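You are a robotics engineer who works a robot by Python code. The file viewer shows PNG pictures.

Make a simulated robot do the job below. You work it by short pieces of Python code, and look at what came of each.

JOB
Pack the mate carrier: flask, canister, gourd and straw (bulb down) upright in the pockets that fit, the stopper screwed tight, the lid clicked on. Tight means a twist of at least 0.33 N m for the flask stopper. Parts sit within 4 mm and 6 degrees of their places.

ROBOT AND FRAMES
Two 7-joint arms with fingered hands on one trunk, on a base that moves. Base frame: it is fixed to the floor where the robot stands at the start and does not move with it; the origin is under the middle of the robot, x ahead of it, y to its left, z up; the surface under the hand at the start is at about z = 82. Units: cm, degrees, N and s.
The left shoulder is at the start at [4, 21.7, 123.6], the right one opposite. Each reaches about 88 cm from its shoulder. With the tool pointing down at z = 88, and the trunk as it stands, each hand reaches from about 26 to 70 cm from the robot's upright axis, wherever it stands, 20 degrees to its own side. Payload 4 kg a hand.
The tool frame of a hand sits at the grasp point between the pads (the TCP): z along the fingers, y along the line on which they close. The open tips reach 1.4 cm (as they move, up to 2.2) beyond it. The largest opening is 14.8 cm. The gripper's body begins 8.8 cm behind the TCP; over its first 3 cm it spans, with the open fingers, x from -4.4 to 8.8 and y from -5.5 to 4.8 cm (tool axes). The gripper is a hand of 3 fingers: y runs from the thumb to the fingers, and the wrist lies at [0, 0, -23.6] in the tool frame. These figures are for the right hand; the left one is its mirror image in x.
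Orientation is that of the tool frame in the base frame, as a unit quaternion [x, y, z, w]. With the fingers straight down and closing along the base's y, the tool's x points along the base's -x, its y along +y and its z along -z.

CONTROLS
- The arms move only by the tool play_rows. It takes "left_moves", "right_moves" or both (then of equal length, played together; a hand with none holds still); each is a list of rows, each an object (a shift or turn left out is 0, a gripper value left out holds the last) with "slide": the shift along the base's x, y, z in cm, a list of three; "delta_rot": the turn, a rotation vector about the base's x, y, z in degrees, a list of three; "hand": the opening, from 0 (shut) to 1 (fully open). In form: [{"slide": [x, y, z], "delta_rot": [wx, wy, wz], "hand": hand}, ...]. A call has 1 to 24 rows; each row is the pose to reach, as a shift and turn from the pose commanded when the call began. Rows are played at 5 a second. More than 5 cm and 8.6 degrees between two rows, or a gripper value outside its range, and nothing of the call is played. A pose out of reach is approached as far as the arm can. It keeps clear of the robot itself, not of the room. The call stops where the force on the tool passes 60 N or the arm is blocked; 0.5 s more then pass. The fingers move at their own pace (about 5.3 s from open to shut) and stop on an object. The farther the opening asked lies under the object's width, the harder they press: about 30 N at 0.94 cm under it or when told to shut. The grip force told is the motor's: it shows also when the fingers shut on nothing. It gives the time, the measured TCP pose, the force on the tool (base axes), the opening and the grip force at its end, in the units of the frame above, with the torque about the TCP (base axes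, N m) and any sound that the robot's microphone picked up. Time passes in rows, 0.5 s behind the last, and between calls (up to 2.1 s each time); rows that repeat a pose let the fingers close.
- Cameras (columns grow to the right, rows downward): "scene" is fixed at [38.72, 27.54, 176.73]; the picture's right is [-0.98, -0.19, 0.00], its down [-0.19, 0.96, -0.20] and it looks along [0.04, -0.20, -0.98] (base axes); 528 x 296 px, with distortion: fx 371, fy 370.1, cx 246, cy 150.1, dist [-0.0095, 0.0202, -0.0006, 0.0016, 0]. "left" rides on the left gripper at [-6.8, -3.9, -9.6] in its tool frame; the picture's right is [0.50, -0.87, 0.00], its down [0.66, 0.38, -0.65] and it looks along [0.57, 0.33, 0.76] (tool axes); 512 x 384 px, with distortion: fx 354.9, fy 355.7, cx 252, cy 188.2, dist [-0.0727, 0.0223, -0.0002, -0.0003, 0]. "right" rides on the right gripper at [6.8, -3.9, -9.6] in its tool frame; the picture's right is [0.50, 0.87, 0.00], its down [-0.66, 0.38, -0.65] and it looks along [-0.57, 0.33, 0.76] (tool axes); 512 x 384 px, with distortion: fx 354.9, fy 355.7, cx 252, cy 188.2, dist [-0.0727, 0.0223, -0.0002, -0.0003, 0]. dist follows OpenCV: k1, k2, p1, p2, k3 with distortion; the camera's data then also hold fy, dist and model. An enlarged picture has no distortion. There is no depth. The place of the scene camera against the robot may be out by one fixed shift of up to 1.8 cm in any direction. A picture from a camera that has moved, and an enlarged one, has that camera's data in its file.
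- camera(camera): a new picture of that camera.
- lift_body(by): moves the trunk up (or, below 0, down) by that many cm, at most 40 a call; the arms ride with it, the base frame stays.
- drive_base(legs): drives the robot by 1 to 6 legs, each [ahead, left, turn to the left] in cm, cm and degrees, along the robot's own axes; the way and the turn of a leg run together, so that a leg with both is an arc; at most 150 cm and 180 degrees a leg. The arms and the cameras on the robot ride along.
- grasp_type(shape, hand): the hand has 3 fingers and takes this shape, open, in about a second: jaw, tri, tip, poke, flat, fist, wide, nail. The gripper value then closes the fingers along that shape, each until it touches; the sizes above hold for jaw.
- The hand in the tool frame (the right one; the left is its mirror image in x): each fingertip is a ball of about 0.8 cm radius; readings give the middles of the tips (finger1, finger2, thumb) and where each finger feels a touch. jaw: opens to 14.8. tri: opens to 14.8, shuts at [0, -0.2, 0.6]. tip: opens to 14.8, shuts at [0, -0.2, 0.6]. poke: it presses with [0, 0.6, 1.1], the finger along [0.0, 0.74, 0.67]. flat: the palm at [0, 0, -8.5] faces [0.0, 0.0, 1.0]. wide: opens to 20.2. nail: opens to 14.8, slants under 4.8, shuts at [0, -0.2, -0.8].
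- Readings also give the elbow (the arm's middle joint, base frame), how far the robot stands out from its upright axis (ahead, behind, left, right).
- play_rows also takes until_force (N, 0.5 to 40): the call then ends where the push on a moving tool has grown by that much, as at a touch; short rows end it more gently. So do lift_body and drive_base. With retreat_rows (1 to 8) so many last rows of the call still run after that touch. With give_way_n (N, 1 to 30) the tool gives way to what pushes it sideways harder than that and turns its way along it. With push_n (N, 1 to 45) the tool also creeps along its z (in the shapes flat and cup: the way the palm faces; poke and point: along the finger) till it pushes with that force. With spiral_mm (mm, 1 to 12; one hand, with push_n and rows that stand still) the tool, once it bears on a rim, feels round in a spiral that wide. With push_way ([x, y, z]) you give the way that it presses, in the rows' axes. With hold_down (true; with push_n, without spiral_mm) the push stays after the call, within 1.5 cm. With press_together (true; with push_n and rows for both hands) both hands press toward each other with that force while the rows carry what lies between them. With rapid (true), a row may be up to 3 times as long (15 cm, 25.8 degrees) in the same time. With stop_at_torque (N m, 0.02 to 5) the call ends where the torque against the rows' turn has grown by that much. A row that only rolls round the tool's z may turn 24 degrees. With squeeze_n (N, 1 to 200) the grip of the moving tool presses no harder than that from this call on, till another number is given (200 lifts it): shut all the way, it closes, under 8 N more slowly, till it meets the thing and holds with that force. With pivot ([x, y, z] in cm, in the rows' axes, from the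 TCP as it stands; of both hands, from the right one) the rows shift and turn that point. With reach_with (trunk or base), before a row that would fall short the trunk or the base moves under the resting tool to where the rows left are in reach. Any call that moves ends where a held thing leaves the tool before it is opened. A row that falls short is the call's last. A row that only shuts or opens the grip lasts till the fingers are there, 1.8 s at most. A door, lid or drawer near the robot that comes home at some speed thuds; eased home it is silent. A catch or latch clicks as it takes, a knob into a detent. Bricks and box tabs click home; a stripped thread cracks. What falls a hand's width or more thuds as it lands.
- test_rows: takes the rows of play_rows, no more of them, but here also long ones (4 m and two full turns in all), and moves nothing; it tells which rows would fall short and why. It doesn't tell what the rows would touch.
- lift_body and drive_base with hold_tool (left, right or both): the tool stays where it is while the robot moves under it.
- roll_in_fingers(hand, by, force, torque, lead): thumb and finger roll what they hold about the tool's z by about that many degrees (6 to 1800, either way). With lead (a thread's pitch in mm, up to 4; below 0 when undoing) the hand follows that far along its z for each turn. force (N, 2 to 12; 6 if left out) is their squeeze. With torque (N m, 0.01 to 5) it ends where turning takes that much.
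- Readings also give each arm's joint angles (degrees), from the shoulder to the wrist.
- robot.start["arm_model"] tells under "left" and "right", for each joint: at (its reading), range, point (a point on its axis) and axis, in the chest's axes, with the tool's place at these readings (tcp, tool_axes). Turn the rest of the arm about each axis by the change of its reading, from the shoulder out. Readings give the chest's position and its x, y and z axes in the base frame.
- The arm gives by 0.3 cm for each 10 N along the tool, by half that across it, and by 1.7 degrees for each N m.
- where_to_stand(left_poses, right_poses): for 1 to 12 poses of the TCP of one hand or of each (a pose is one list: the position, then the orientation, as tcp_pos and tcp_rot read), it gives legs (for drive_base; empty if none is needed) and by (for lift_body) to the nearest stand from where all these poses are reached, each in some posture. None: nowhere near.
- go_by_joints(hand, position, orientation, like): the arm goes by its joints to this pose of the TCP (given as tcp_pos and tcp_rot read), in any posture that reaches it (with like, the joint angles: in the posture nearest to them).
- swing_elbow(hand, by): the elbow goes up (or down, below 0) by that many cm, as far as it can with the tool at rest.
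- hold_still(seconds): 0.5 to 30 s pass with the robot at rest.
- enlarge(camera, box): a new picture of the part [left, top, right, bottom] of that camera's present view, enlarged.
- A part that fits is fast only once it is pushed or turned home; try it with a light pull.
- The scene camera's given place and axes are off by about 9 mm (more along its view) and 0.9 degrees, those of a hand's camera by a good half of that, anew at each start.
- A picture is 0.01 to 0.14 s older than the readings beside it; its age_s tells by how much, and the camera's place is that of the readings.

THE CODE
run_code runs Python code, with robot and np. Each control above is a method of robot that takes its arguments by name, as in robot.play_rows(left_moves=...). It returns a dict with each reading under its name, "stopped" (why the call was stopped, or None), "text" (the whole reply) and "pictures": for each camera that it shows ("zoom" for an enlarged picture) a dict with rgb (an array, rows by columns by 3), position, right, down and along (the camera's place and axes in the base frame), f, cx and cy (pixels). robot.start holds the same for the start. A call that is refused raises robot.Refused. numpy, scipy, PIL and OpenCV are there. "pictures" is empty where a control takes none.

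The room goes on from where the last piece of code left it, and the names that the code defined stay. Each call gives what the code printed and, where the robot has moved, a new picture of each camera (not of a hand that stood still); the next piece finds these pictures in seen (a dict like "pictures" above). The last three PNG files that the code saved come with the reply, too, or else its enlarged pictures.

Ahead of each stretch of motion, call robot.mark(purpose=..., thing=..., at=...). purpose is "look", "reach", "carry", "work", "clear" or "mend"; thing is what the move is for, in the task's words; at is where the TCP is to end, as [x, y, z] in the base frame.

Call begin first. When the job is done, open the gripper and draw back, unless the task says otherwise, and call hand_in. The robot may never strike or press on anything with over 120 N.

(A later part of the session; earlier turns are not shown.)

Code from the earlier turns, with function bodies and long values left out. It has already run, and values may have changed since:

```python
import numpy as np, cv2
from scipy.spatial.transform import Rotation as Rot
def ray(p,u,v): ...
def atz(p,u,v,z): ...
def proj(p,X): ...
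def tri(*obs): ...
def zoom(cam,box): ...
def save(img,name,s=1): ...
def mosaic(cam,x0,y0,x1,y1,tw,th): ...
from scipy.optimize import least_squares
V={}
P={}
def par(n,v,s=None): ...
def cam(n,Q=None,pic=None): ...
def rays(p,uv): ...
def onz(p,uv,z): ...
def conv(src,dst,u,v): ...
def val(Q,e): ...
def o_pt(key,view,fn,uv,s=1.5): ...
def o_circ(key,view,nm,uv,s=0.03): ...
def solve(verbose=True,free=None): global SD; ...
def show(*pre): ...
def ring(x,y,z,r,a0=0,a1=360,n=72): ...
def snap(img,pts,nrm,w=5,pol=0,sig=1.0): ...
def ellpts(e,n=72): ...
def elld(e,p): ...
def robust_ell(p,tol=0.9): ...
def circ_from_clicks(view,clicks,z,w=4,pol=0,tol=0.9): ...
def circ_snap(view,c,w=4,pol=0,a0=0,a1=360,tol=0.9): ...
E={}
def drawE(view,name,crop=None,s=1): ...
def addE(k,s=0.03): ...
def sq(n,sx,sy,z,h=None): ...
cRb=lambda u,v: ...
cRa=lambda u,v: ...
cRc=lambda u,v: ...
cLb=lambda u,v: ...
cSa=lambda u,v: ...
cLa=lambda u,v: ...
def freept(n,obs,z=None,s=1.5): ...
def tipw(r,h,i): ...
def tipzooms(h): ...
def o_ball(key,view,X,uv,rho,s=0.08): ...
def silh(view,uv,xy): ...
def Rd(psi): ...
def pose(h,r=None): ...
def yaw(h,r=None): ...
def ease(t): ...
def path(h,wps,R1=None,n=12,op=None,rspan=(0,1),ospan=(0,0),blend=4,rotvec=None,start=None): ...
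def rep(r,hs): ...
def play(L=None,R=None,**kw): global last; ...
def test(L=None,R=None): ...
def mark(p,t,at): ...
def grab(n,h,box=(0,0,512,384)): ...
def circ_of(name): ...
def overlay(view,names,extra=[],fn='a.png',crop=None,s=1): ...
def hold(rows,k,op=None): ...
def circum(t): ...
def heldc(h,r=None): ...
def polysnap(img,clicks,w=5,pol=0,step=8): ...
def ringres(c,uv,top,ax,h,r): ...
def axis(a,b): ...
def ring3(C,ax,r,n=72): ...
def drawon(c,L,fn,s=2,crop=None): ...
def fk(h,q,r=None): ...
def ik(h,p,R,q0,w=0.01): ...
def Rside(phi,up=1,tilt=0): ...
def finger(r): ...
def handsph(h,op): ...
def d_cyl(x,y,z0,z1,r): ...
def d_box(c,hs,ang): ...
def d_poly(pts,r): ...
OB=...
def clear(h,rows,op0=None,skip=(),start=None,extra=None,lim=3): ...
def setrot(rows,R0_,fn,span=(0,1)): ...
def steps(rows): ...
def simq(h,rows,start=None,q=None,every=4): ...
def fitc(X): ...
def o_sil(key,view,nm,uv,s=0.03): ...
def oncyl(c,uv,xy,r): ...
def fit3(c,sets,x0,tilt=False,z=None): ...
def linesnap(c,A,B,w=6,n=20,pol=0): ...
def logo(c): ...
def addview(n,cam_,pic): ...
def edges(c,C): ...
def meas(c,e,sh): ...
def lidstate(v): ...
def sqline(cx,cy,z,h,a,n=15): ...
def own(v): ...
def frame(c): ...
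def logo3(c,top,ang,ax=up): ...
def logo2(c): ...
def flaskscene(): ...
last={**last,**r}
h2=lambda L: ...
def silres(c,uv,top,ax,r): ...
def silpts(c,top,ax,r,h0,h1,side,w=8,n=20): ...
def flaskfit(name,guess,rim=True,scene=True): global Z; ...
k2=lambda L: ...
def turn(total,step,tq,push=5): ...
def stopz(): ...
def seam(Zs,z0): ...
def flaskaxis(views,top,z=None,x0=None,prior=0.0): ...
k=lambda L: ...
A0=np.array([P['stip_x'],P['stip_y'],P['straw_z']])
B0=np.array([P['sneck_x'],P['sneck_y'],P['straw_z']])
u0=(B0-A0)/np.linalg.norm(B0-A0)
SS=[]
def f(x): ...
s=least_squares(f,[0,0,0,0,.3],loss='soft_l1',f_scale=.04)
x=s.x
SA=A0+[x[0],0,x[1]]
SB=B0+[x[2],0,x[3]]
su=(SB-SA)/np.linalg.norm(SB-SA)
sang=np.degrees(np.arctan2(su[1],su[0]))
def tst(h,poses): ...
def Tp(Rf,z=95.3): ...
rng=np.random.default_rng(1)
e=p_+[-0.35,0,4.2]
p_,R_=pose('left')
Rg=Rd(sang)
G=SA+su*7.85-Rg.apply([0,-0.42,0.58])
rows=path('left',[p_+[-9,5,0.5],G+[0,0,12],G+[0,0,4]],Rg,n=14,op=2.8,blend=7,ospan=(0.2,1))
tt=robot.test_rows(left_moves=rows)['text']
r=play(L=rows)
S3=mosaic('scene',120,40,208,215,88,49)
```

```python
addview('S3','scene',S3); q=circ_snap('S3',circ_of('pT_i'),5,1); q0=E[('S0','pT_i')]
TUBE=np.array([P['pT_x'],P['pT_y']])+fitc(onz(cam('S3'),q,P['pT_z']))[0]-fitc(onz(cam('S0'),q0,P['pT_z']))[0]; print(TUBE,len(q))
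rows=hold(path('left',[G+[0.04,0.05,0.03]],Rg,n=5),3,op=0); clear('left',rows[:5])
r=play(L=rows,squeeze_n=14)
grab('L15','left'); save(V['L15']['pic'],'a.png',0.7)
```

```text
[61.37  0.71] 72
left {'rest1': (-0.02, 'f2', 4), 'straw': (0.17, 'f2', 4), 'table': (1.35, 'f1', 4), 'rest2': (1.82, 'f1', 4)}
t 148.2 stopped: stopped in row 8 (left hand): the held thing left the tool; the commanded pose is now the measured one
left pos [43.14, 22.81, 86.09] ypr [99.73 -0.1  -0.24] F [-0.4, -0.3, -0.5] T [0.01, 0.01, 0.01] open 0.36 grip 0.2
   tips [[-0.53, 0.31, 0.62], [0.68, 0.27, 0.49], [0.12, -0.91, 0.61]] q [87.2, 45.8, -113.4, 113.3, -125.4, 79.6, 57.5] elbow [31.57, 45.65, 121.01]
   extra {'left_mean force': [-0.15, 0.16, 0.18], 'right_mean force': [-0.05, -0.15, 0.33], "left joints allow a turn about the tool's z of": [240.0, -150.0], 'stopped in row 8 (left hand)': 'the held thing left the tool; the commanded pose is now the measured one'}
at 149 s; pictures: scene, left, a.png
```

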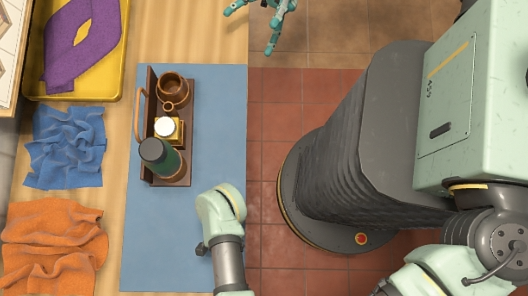

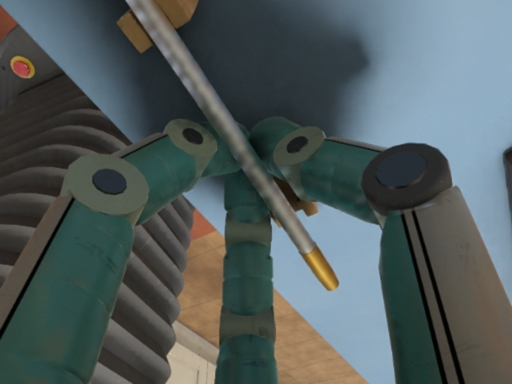

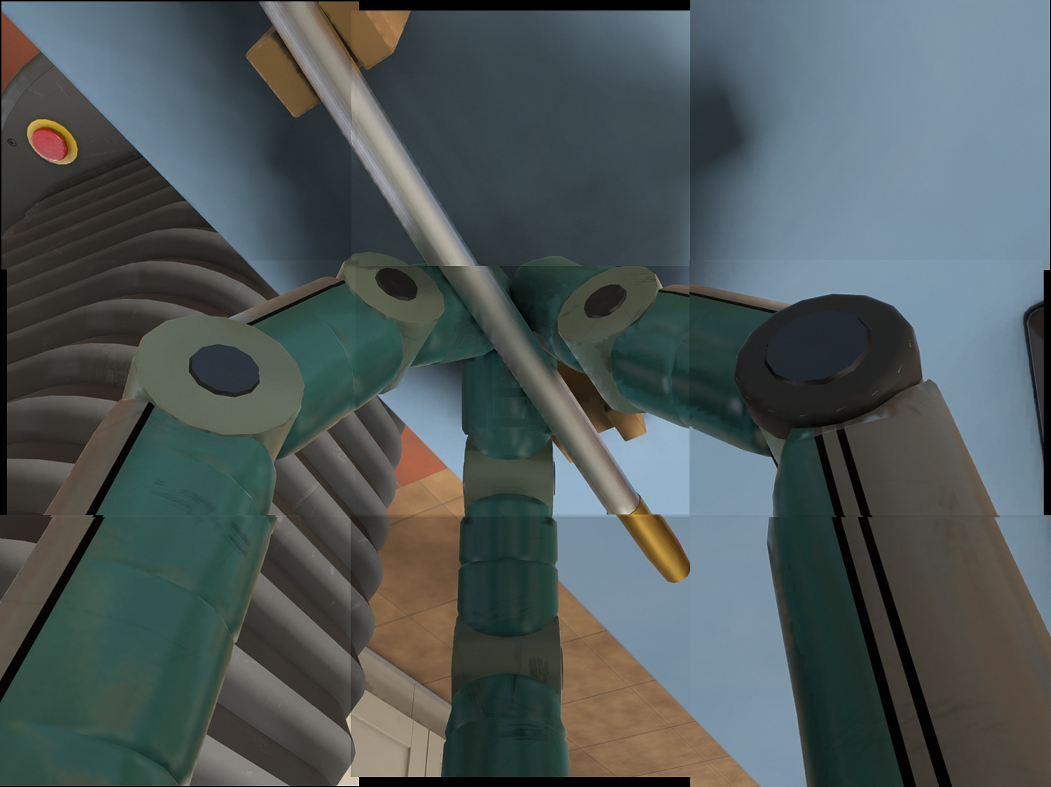

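```python
r=robot.hold_still(seconds=0.5); last={**last,**r}; rep(r,['left'])
grab('L16','left'); save(V['L16']['pic'],'a.png'); ZS=zoom('scene',[185,170,273,260]); save(ZS,'b.png',2)
```

```text
t 151.3 stopped: None
left pos [43.14, 22.8, 86.09] ypr [99.73 -0.1  -0.24] F [0.3, 0.3, 1.1] T [0.01, -0.02, 0.0] open 0.04 grip 14.3
   tips [[-0.53, 0.17, 0.65], [0.59, 0.23, 0.48], [-0.02, -0.73, 0.56]] q [87.2, 45.8, -113.4, 113.3, -125.4, 79.6, 57.5] elbow [31.57, 45.65, 121.01]
   extra {'left_mean force': [0.03, 0.36, 0.12], 'right_mean force': [0.12, -0.01, 0.43]}
at 154 s; pictures: scene, a.png, b.png
```

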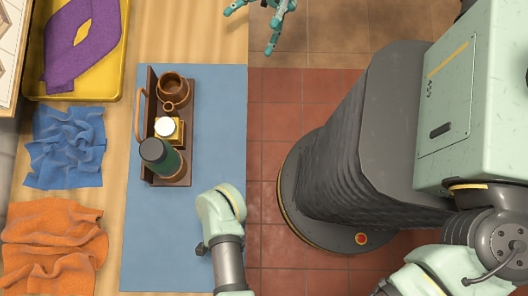

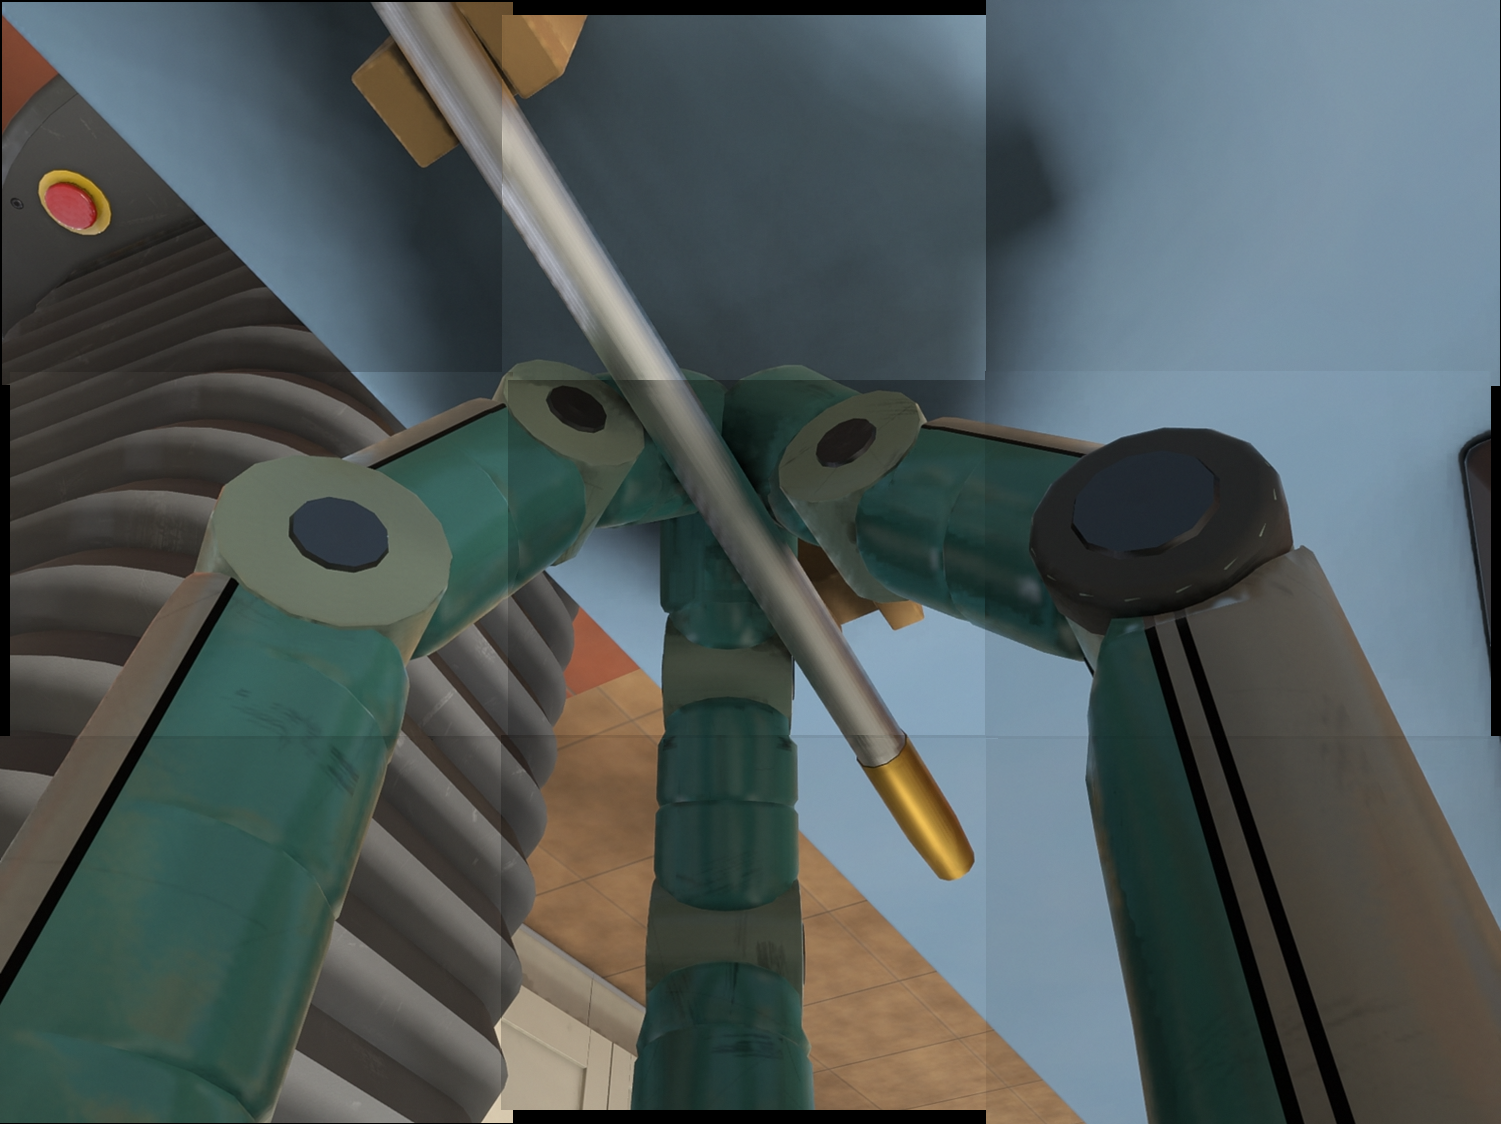

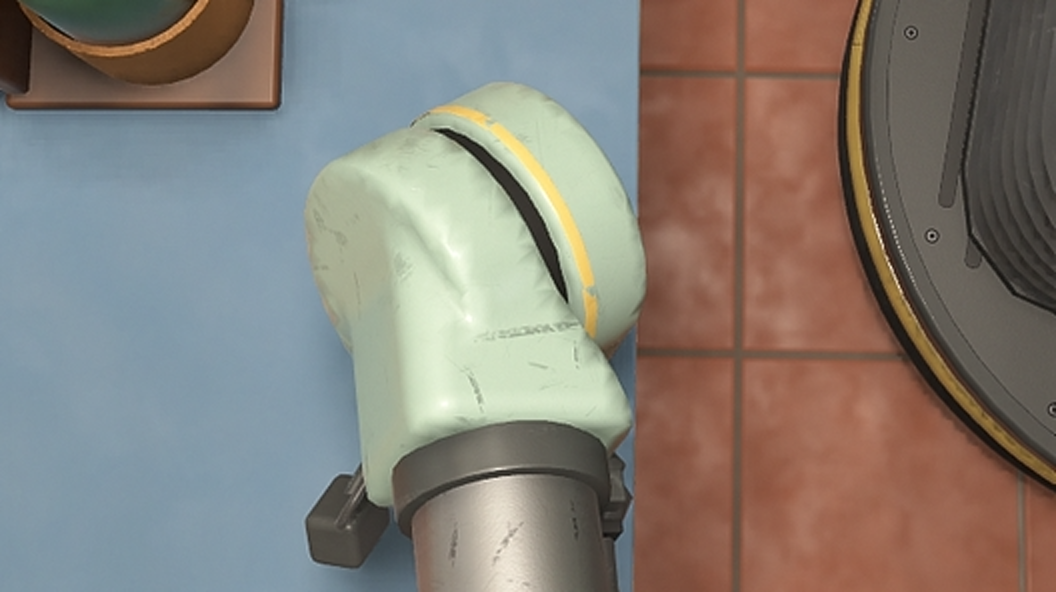

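```python
c=cam('L16'); p_,R_=pose('left'); im=c['rgb']
ea=polysnap(im,[(468,158),(540,265),(605,358)]); eb=polysnap(im,[(530,115),(610,245),(685,365)]); ec=polysnap(im,[(800,660),(830,706),(858,750)],step=5); ed=polysnap(im,[(850,640),(878,687),(902,728)],step=5)
r2=onz(c,(406,100),P['rest_z'])[0]; print('r2n seen',r2,'model',P['r2n_x'],P['r2n_y']); print('r1f corner',onz(c,[(893,631),(924,619)],P['rest_z']),P['r1f_x'],P['r1f_y'])
nrm=np.array([su[1],-su[0],0]); g2=r2+0.635*nrm; g2[2]=85.55
def f(x):
    A=g2+x[0]*nrm+[0,0,x[1]]; B=g2-8.55*su+x[2]*nrm+[0,0,x[3]]; u=(B-A)/np.linalg.norm(B-A); return np.concatenate([silres(c,q,A,u,x[4]) for q in (ea,eb,ec,ed)]+[[x[0]*.3,x[1]*.3]]+[(proj(c,A+u*13.3)[0]-[955,868])*0.002])
s=least_squares(f,[0,0,0,2,.33]); print(s.x,np.std(s.fun))
c14=cam('L14'); ea4=polysnap(c14['rgb'],np.array([(390,55),(460,160),(530,262)])/.7); eb4=polysnap(c14['rgb'],np.array([(425,38),(490,143),(555,250)])/.7)
s4=least_squares(lambda x:np.concatenate([silres(c14,q,SA+x[0]*nrm,su,x[1]) for q in (ea4,eb4)]),[0,.3]); print('L14 lateral, r',s4.x)
print('TCP lateral from old axis',(p_-SA)@nrm,' g2 lateral',(g2-SA)@nrm)
drawon(c,[[tipw(last,'left',i) for i in range(3)]]+[ring3(tipw(last,'left',i),c['along'],0.9) for i in range(3)],'a.png',1,(400,250,1100,750))
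drawon(c14,[ring3(tipw(V['L14']['read'],'left',i),c14['along'],0.9) for i in range(3)],'b.png',1,(400,250,1100,750))
```

```text
r2n seen [42.17 28.2  85.61] model 41.96154733473024 28.165599816545203
r1f corner [[44.67 19.42 85.61]
 [45.15 19.5  85.61]] 44.65257303587266 19.98981633553387
[-0.07 -0.05 -0.26  1.3   0.34] 0.011395340214126913
L14 lateral, r [0.1  0.33]
TCP lateral from old axis -0.33284269596499955  g2 lateral 0.24674304374492098
at 154 s; pictures: a.png, b.png
```

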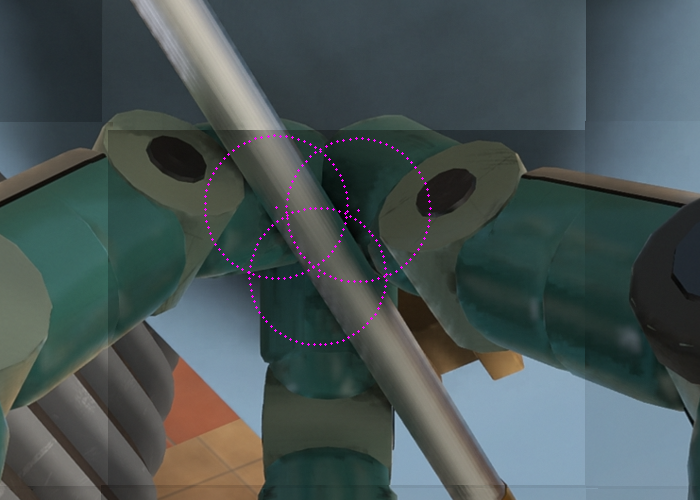

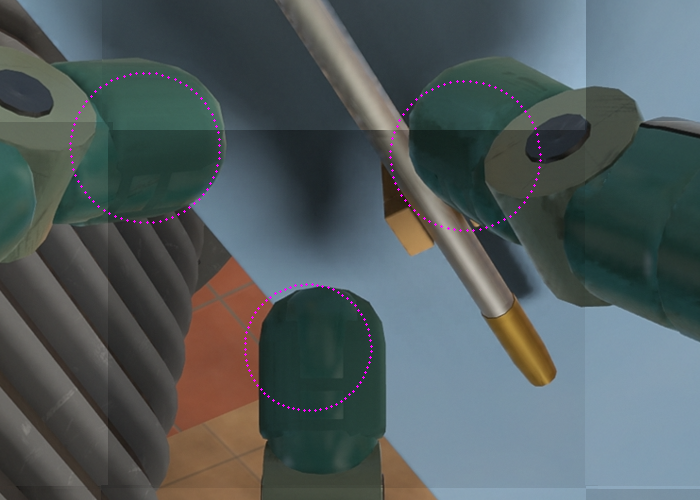

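```python
d=0.15*nrm
mark('mend','straw',p_+d+[0,0,-0.95])
rows=[dict(slide=[float(d[0]),float(d[1]),-z]) for z in (0.15,0.4,0.65,0.85,0.98)]
r=play(L=rows)
grab('L17','left'); save(V['L17']['pic'],'a.png',0.8)
```

```text
t 155.5 stopped: None
left pos [43.28, 22.9, 85.17] ypr [99.73 -0.19 -0.31] F [-0.6, 1.2, 2.3] T [-0.05, 0.01, -0.02] open 0.11 grip 6.6
   tips [[-0.53, 0.17, 0.65], [0.58, 0.29, 0.44], [-0.04, -0.94, 0.54]] q [86.0, 45.5, -113.4, 112.2, -125.9, 78.7, 57.5] elbow [31.35, 45.75, 120.48]
   extra {'left_touch': [None, [2.84, 0.56, -0.54], None], "left joints allow a turn about the tool's z of": [240.0, -150.0]}
at 156 s; pictures: scene, left, a.png
```

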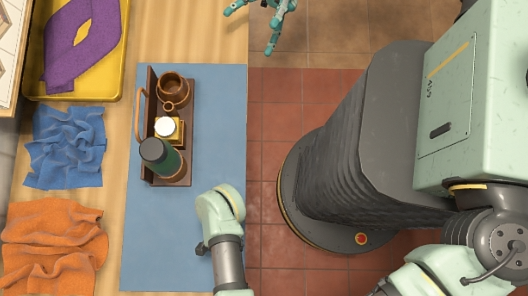

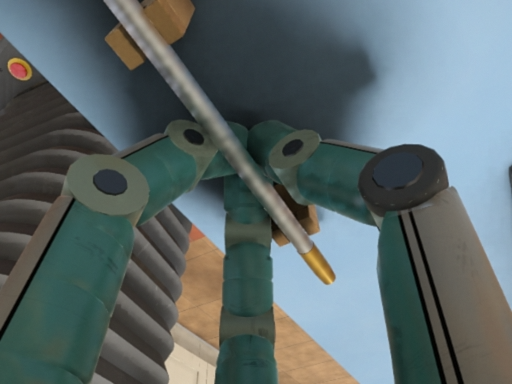

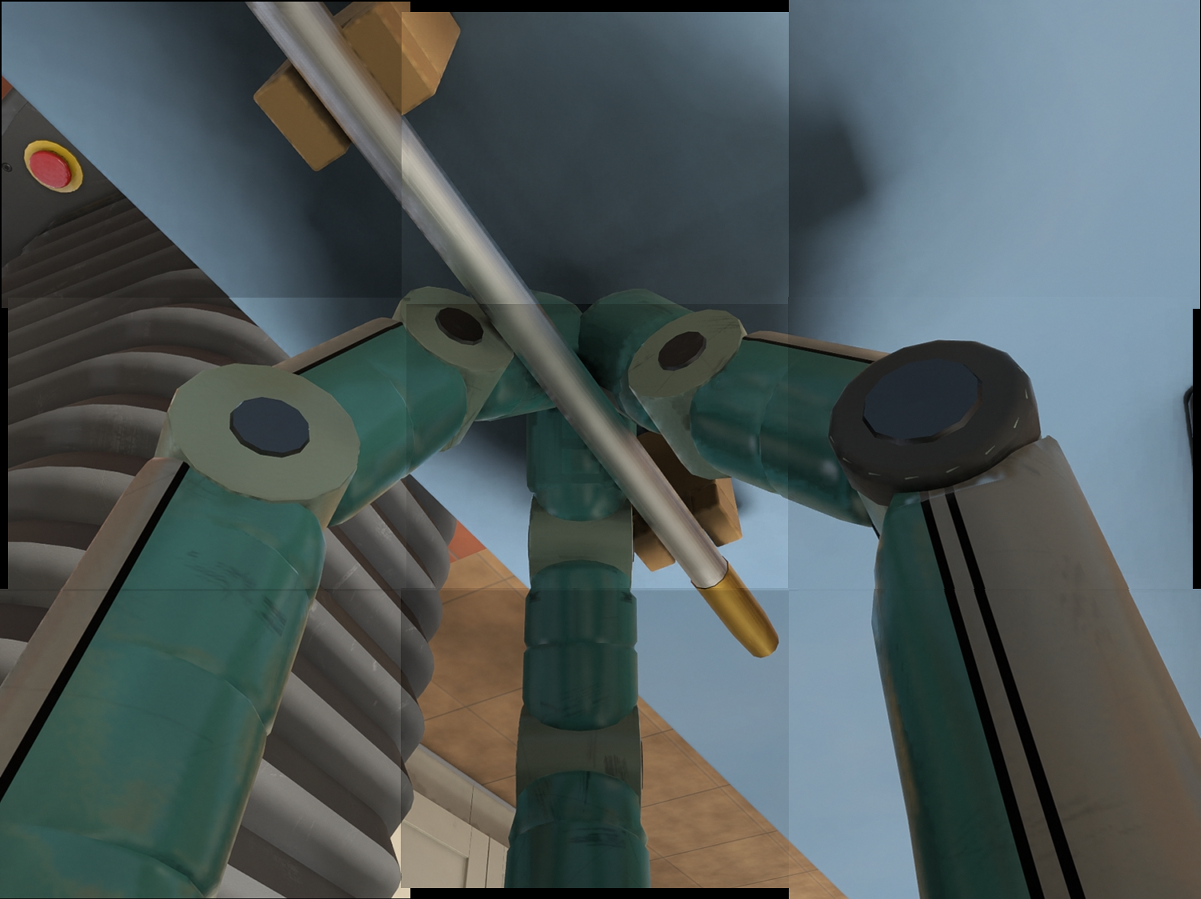

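```python
p_,R_=pose('left'); fl=lambda v:[float(a) for a in v]
d=0.4*su-0.15*nrm
rows=[dict(slide=fl(d),hand=2.6/14.8),dict(slide=fl(d)),dict(slide=fl(d)),dict(slide=fl(d+[0,0,0.2])),dict(slide=fl(d+[0,0,0.7])),dict(slide=fl(d-0.3*su+[0,0,1.22]))]
mark('mend','straw',p_+d-0.3*su+[0,0,1.2])
r=play(L=rows)
grab('L18','left'); save(V['L18']['pic'],'a.png',0.8)
c=cam('L18'); p_,R_=pose('left'); print('TCP lateral',(p_-SA)@nrm,'along',(p_-SA)@su)
```

```text
t 157.6 stopped: None
left pos [43.01, 22.97, 86.26] ypr [99.73 -0.1  -0.24] F [-0.3, -0.3, 0.4] T [-0.02, -0.02, -0.01] open 2.52 grip 0.1
   tips [[-1.85, 1.05, 0.55], [1.78, 1.01, 0.53], [-0.05, -2.05, 0.64]] q [87.3, 46.1, -113.2, 113.5, -125.4, 80.0, 57.2] elbow [31.3, 46.18, 121.1]
   extra {"left joints allow a turn about the tool's z of": [240.0, -150.0]}
TCP lateral -0.43263181120031335 along 7.960440504050096
at 158 s; pictures: scene, left, a.png
```

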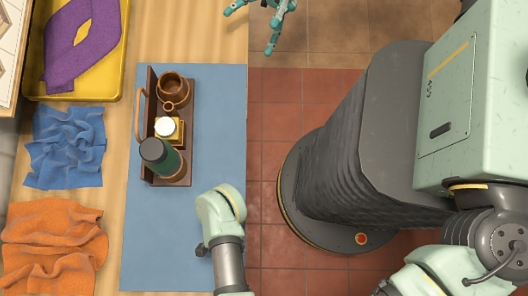

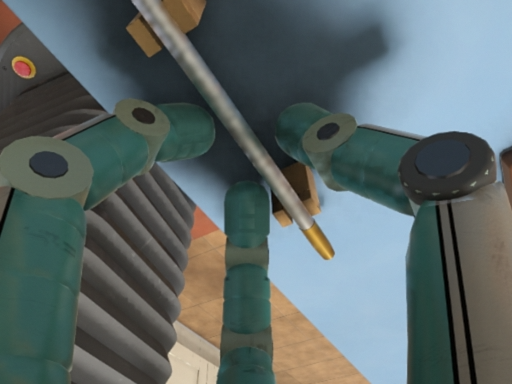

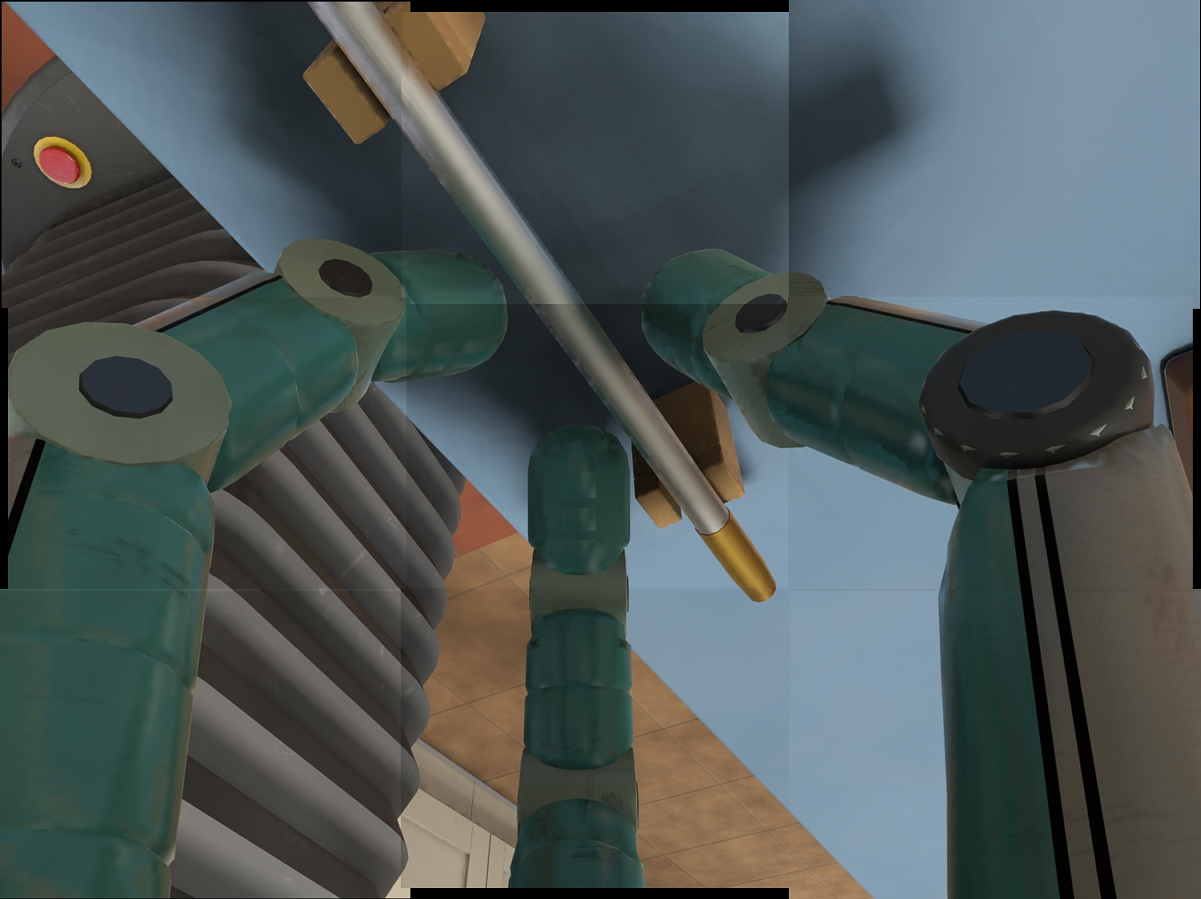

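```python
d=0.07*nrm+[0,0,0.1]
mark('reach','straw',p_+d)
r=play(L=[dict(slide=fl(d),hand=0.0) for _ in range(4)],squeeze_n=6)
grab('L19','left'); save(V['L19']['pic'],'a.png',0.8)
```

```text
t 159.0 stopped: None
left pos [43.28, 22.86, 86.4] ypr [99.73 -0.1  -0.24] F [-0.5, -0.3, -0.2] T [0.0, 0.03, 0.01] open 0.46 grip 5.8
   tips [[-0.56, 0.58, 0.62], [0.75, 0.53, 0.49], [0.03, -1.21, 0.65]] q [87.5, 46.0, -113.1, 113.3, -125.2, 80.1, 57.0] elbow [31.37, 46.07, 121.23]
   extra {'left_mean force': [-0.35, 0.25, 0.32], 'left_touch': [[-0.35, 0.2, 0.61], [0.56, 0.21, 0.63], [0.07, -0.65, 0.59]], 'right_mean force': [-0.13, 0.17, -0.18], "left joints allow a turn about the tool's z of": [240.0, -150.0]}
at 160 s; pictures: scene, left, a.png
```

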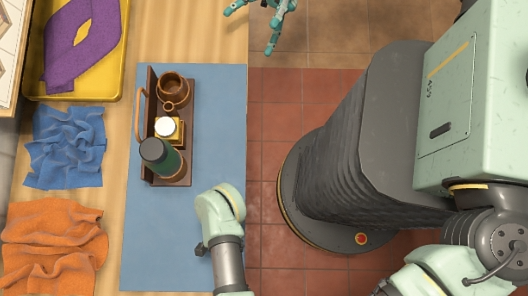

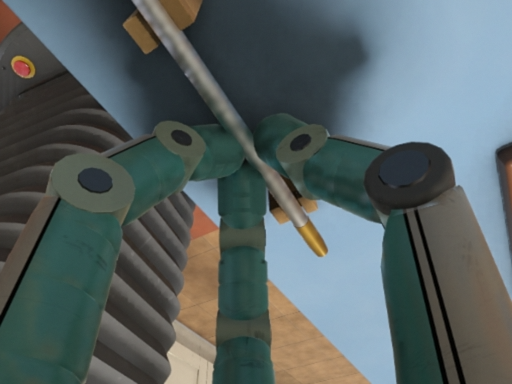

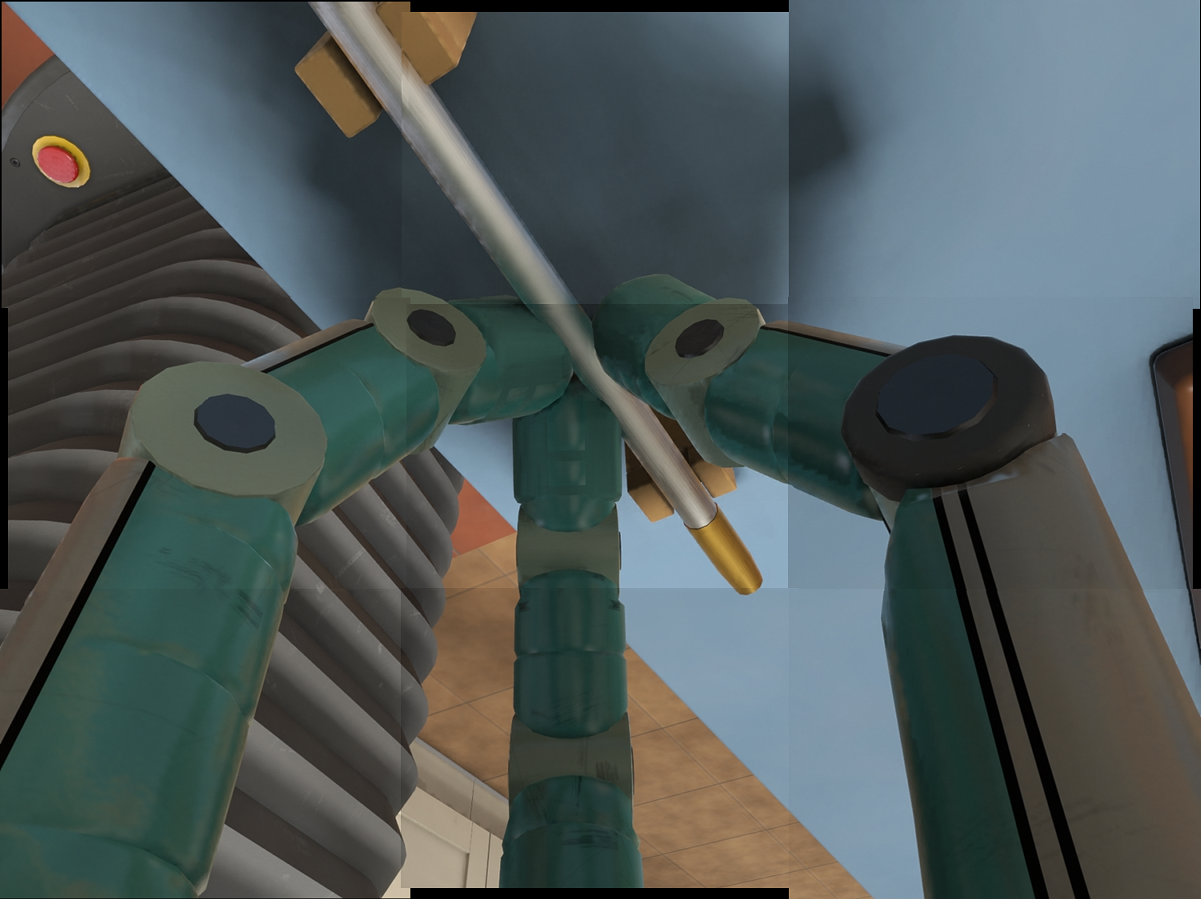

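```python
Rf=Rside(10,1); T=np.array([*TUBE,95.0])-Rf.apply([0,-0.3,0.6])
mark('carry','straw',T)
r=play(L=[dict(slide=[0,0,z]) for z in (0.3,0.9,1.6,2.3,2.7)])
grab('L20','left'); save(np.hstack([V[v]['pic']['rgb'][:800,330:1030] for v in ('L19','L20')]),'a.png')
p_,R_=pose('left')
def finger(r):
    tip=np.array([r,0.55]); ang=np.radians(np.interp(r,[0.6,2.0,3.3,4.9,8.2],[48,33,19,12,-10])); dip=tip+2.45*np.array([np.sin(ang),-np.cos(ang)]); b=np.array([4,-8.8]); v=dip-b; D=min(np.linalg.norm(v),7.84); u=v/np.linalg.norm(v)
    a=(4.62**2-3.23**2+D*D)/(2*D); pip=b+a*u+np.sqrt(max(0,4.62**2-a*a))*np.array([u[1],-u[0]]); return tip,dip,pip,b
c=cam('L19'); pp,RR=pose('left',V['L19']['read'])
for nm,uv in (('DIP',(699,339)),('PIP',(936,392))):
    o,d=rays(c,np.array(uv)/0.8); o=RR.inv().apply(o-pp); d=RR.inv().apply(d[0]); print(nm,o+d*(-0.95-o[0])/d[0])
print(finger(1.2))
```

```text
t 160.9 stopped: None
left pos [43.16, 22.98, 89.06] ypr [99.73 -0.19 -0.31] F [-0.9, 0.0, -0.7] T [0.0, 0.03, 0.02] open 0.51 grip 5.9
   tips [[-0.66, 0.62, 0.5], [0.75, 0.53, 0.49], [0.03, -1.17, 0.72]] q [90.6, 47.0, -112.2, 115.3, -123.3, 82.8, 55.8] elbow [30.99, 46.44, 122.73]
   extra {'left_touch': [[-0.32, 0.21, 0.59], [0.43, 0.2, 0.46], [0.01, -0.73, 0.64]], "left joints allow a turn about the tool's z of": [240.0, -150.0]}
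DIP [-0.95 -2.5  -1.45]
PIP [-0.95 -4.58 -3.89]
(array([1.2 , 0.55]), array([ 2.83, -1.28]), array([ 4.24, -4.19]), array([ 4. , -8.8]))
at 161 s; pictures: scene, left, a.png
```

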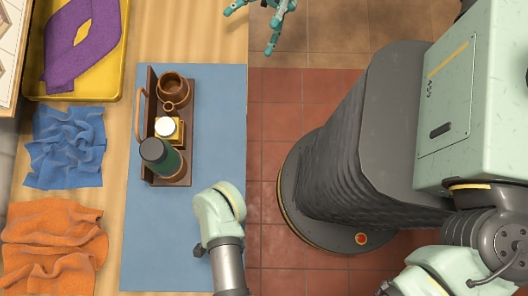

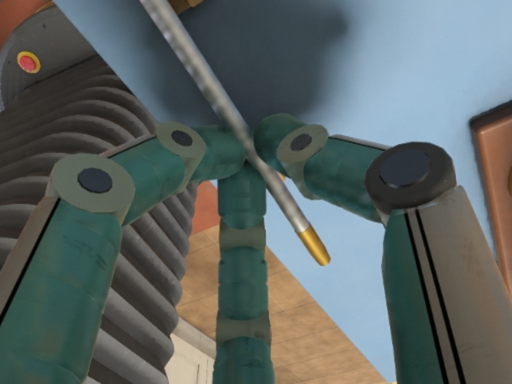

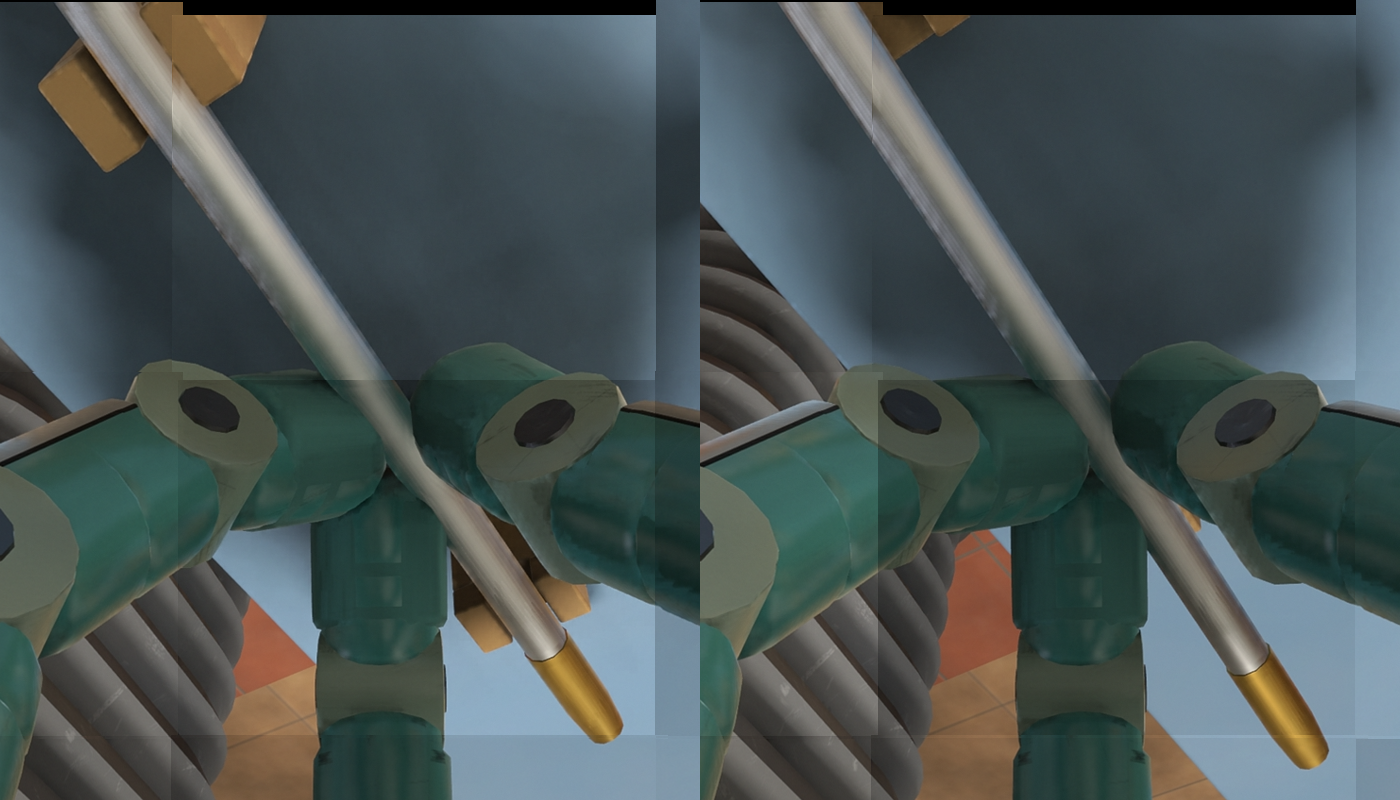

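```python
print(robot.camera(camera='left')['text'])
p_,R_=pose('left'); H=np.array([*TUBE,103.0])-Rf.apply([0,-0.3,0.6])
held=np.array([[x,-0.3,0.6-0.05*x,0.8 if x<-6 else .35] for x in np.arange(-8.8,8,1.)])
def mk(ys,pe,wps,n=24):
    tt=np.linspace(0,1,400); sm=lambda t:(lambda u:np.where(u<.6,u/.8,1-(1-u)**2/.64))(np.clip(t,0,1))
    Rs=Rot.from_euler('z',((1-sm(1-np.clip((tt-ys)/(1-ys),0,1)))*(10-(sang-180)))[:,None],degrees=True)*Rot.from_rotvec(np.outer(-90*sm(tt/pe),nrm),degrees=True)*Rd(sang)
    s=np.r_[0,np.cumsum((Rs[1:]*Rs[:-1].inv()).magnitude())]; print('total',np.degrees(s[-1]).round())
    rows=path('left',wps,Rf,n=n,blend=7); return setrot(rows,R_,lambda t:Rs[int(np.clip(np.searchsorted(s,t*s[-1]),0,399))])
for ys,pe in ((0.3,0.6),(0.4,0.55)):
  for wps in ([[45,19,99],[47,6,104],H+[-3,-.5,1],H],[[44.5,15,100],[48,-1,104.5],H+[-2,-.4,1],H]):
    rows=mk(ys,pe,wps); steps(rows); clear('left',rows,extra=held); print(robot.test_rows(left_moves=rows)['text'])
    simq('left',rows,every=3)
```

```text
taken
total 169.0
max step 2.4 8.21
left {'straw': (0.4, 'held', 3), 'tube': (0.63, 'held', 23), 'rest2': (0.68, 'held', 3), 'can': (2.0, 'held', 18), 'gourd': (2.37, 'held', 22), 'rest1': (2.43, 'f2', 0), 'lid': (2.43, 'held', 23), 'table': (2.84, 'held', 2)}
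every row is in reach
left fingertips at the last pose, as now bent (base frame): [[61.4, -0.2, 102.4], [61.4, -0.2, 103.7], [61.3, 1.6, 103.1]]
2 [  85.   57. -105.  114. -111.   68.   46.] 0.0 elbow [ 26.  51. 121.]
5 [ 78.  65. -95. 112. -88.  54.  30.] 0.01 elbow [ 22.  53. 120.]
8 [ 64.  66. -81. 109. -60.  45.   8.] 0.01 elbow [ 20.  54. 116.]
11 [ 43.  59. -63. 112. -38.  28.  -6.] 0.01 elbow [ 19.  52. 109.]
14 [ 40.  49. -67. 123. -24. -18.  -2.] 0.02 elbow [ 21.  47. 105.]
17 [ 39.  32. -66. 122. -13. -57.  -3.] 0.01 elbow [25. 39. 99.]
20 [ 35.  14. -61. 111. -17. -79.  -2.] 0.0 elbow [26. 28. 95.]
23 [ 33.   1. -57.  99. -26. -92.   2.] 0.0 elbow [25. 20. 94.]
total 169.0
max step 2.56 8.21
left {'straw': (0.14, 'held', 3), 'rest2': (0.37, 'held', 3), 'tube': (0.63, 'held', 23), 'can': (2.22, 'held', 23), 'gourd': (2.36, 'held', 22), 'rest1': (2.42, 'f2', 0), 'lid': (2.43, 'held', 23), 'table': (2.75, 'held', 2)}
every row is in reach
left fingertips at the last pose, as now bent (base frame): [[61.4, -0.2, 102.4], [61.4, -0.2, 103.7], [61.3, 1.6, 103.1]]
2 [  85.   57. -104.  115. -112.   68.   47.] 0.0 elbow [ 26.  50. 121.]
5 [ 77.  64. -95. 114. -90.  53.  34.] 0.01 elbow [ 22.  53. 119.]
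8 [ 64.  64. -81. 111. -63.  42.  14.] 0.01 elbow [ 21.  53. 116.]
11 [ 43.  57. -64. 114. -44.  24.   2.] 0.01 elbow [ 20.  50. 108.]
14 [ 45.  46. -75. 125. -25. -28.   3.] 0.02 elbow [ 24.  46. 105.]
17 [ 43.  30. -72. 122. -12. -63.   1.] 0.0 elbow [ 27.  37. 100.]
20 [ 38.  16. -65. 111. -15. -83.   3.] 0.0 elbow [27. 29. 96.]
23 [ 36.   3. -60.  99. -22. -96.   7.] 0.0 elbow [27. 21. 95.]
total 177.0
max step 2.4 8.33
left {'straw': (0.23, 'held', 3), 'rest2': (0.49, 'held', 3), 'tube': (0.63, 'held', 23), 'can': (2.03, 'held', 18), 'gourd': (2.36, 'held', 22), 'rest1': (2.43, 'f2', 0), 'lid': (2.43, 'held', 23), 'table': (2.69, 'held', 2)}
every row is in reach
left fingertips at the last pose, as now bent (base frame): [[61.4, -0.2, 102.4], [61.4, -0.2, 103.7], [61.3, 1.6, 103.1]]
2 [  85.   58. -104.  114. -110.   67.   46.] 0.0 elbow [ 26.  51. 121.]
5 [ 76.  66. -94. 111. -85.  53.  27.] 0.01 elbow [ 21.  53. 119.]
8 [ 61.  66. -79. 107. -55.  46.   3.] 0.01 elbow [ 20.  54. 116.]
11 [ 41.  56. -61. 105. -33.  40. -19.] 0.01 elbow [ 20.  50. 108.]
14 [ 39.  49. -65. 121. -20. -12.  -8.] 0.01 elbow [ 21.  47. 105.]
17 [ 37.  32. -63. 121. -12. -53.  -8.] 0.01 elbow [24. 39. 99.]
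20 [ 33.  14. -58. 111. -18. -75.  -6.] 0.0 elbow [25. 28. 94.]
23 [ 31.  -0. -54.  99. -28. -89.  -1.] 0.0 elbow [24. 19. 93.]
total 177.0
max step 2.56 8.33
left {'straw': (-0.03, 'held', 3), 'rest2': (0.2, 'held', 3), 'tube': (0.63, 'held', 23), 'can': (2.22, 'held', 23), 'gourd': (2.35, 'held', 21), 'rest1': (2.42, 'f2', 0), 'lid': (2.43, 'held', 23), 'table': (2.6, 'held', 2)}
every row is in reach
left fingertips at the last pose, as now bent (base frame): [[61.4, -0.2, 102.4], [61.4, -0.2, 103.7], [61.3, 1.6, 103.1]]
2 [  85.   58. -104.  114. -111.   67.   47.] 0.0 elbow [ 26.  51. 121.]
5 [ 76.  64. -94. 113. -88.  51.  32.] 0.01 elbow [ 22.  53. 119.]
8 [ 60.  64. -79. 110. -58.  42.   8.] 0.01 elbow [ 20.  53. 115.]
11 [ 39.  53. -59. 107. -38.  36. -13.] 0.01 elbow [ 20.  49. 106.]
14 [ 43.  46. -71. 124. -22. -21.  -3.] 0.02 elbow [ 23.  46. 104.]
17 [ 40.  30. -68. 122. -12. -58.  -3.] 0.01 elbow [26. 37. 99.]
20 [ 36.  15. -62. 111. -16. -78.  -2.] 0.0 elbow [26. 28. 95.]
23 [ 34.   1. -57.  99. -25. -92.   3.] 0.0 elbow [25. 20. 94.]
at 161 s; pictures: scene
```

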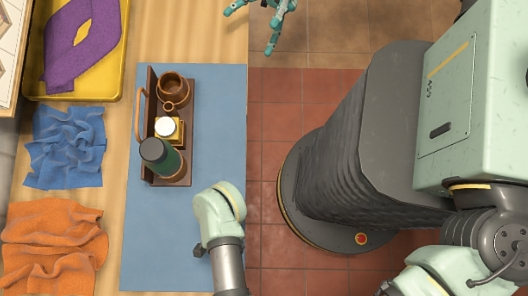

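```python
del OB['straw']
rows=mk(0.3,0.6,[[46,19,100],[48,6,105],H+[-2.5,-.4,2.2],H+[0,0,0.2]])
for i,row in enumerate(rows): row['slide'][2]+=float(np.interp(i+1,[0,1,2,4,8,12],[0,.7,1.6,3,2,0]))
steps(rows); clear('left',rows,extra=held); tt=robot.test_rows(left_moves=rows)['text']; print(tt); assert tt.startswith('every')
r=play(L=rows)
grab('L21','left'); save(V['L21']['pic'],'a.png',0.7); ZS=zoom('scene',[130,75,218,125]); save(ZS,'b.png',2)
```

```text
total 169.0
max step 2.43 8.21
left {'tube': (0.83, 'held', 23), 'rest2': (1.78, 'held', 0), 'can': (2.28, 'held', 23), 'lid': (2.43, 'held', 23), 'gourd': (2.49, 'held', 22), 'rest1': (2.63, 'f2', 0)}
every row is in reach
left fingertips at the last pose, as now bent (base frame): [[61.4, -0.2, 102.6], [61.4, -0.2, 103.9], [61.3, 1.6, 103.3]]
t 166.3 stopped: None
left pos [60.68, 0.19, 103.32] ypr [-92.43 -80.09  87.73] F [-1.3, 0.0, -0.4] T [-0.02, 0.03, 0.03] open 0.52 grip 6.3
   tips [[-0.61, 0.49, 0.48], [0.75, 0.53, 0.49], [0.03, -1.17, 0.72]] q [35.1, 2.1, -59.4, 100.6, -22.2, -96.2, 4.3] elbow [26.41, 20.24, 94.55]
   extra {'left_touch': [[-0.34, 0.21, 0.63], [0.42, 0.17, 0.56], [-0.01, -0.72, 0.68]], "left joints allow a turn about the tool's z of": [280.0, -70.0]}
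at 166 s; pictures: scene, left, a.png, b.png
```

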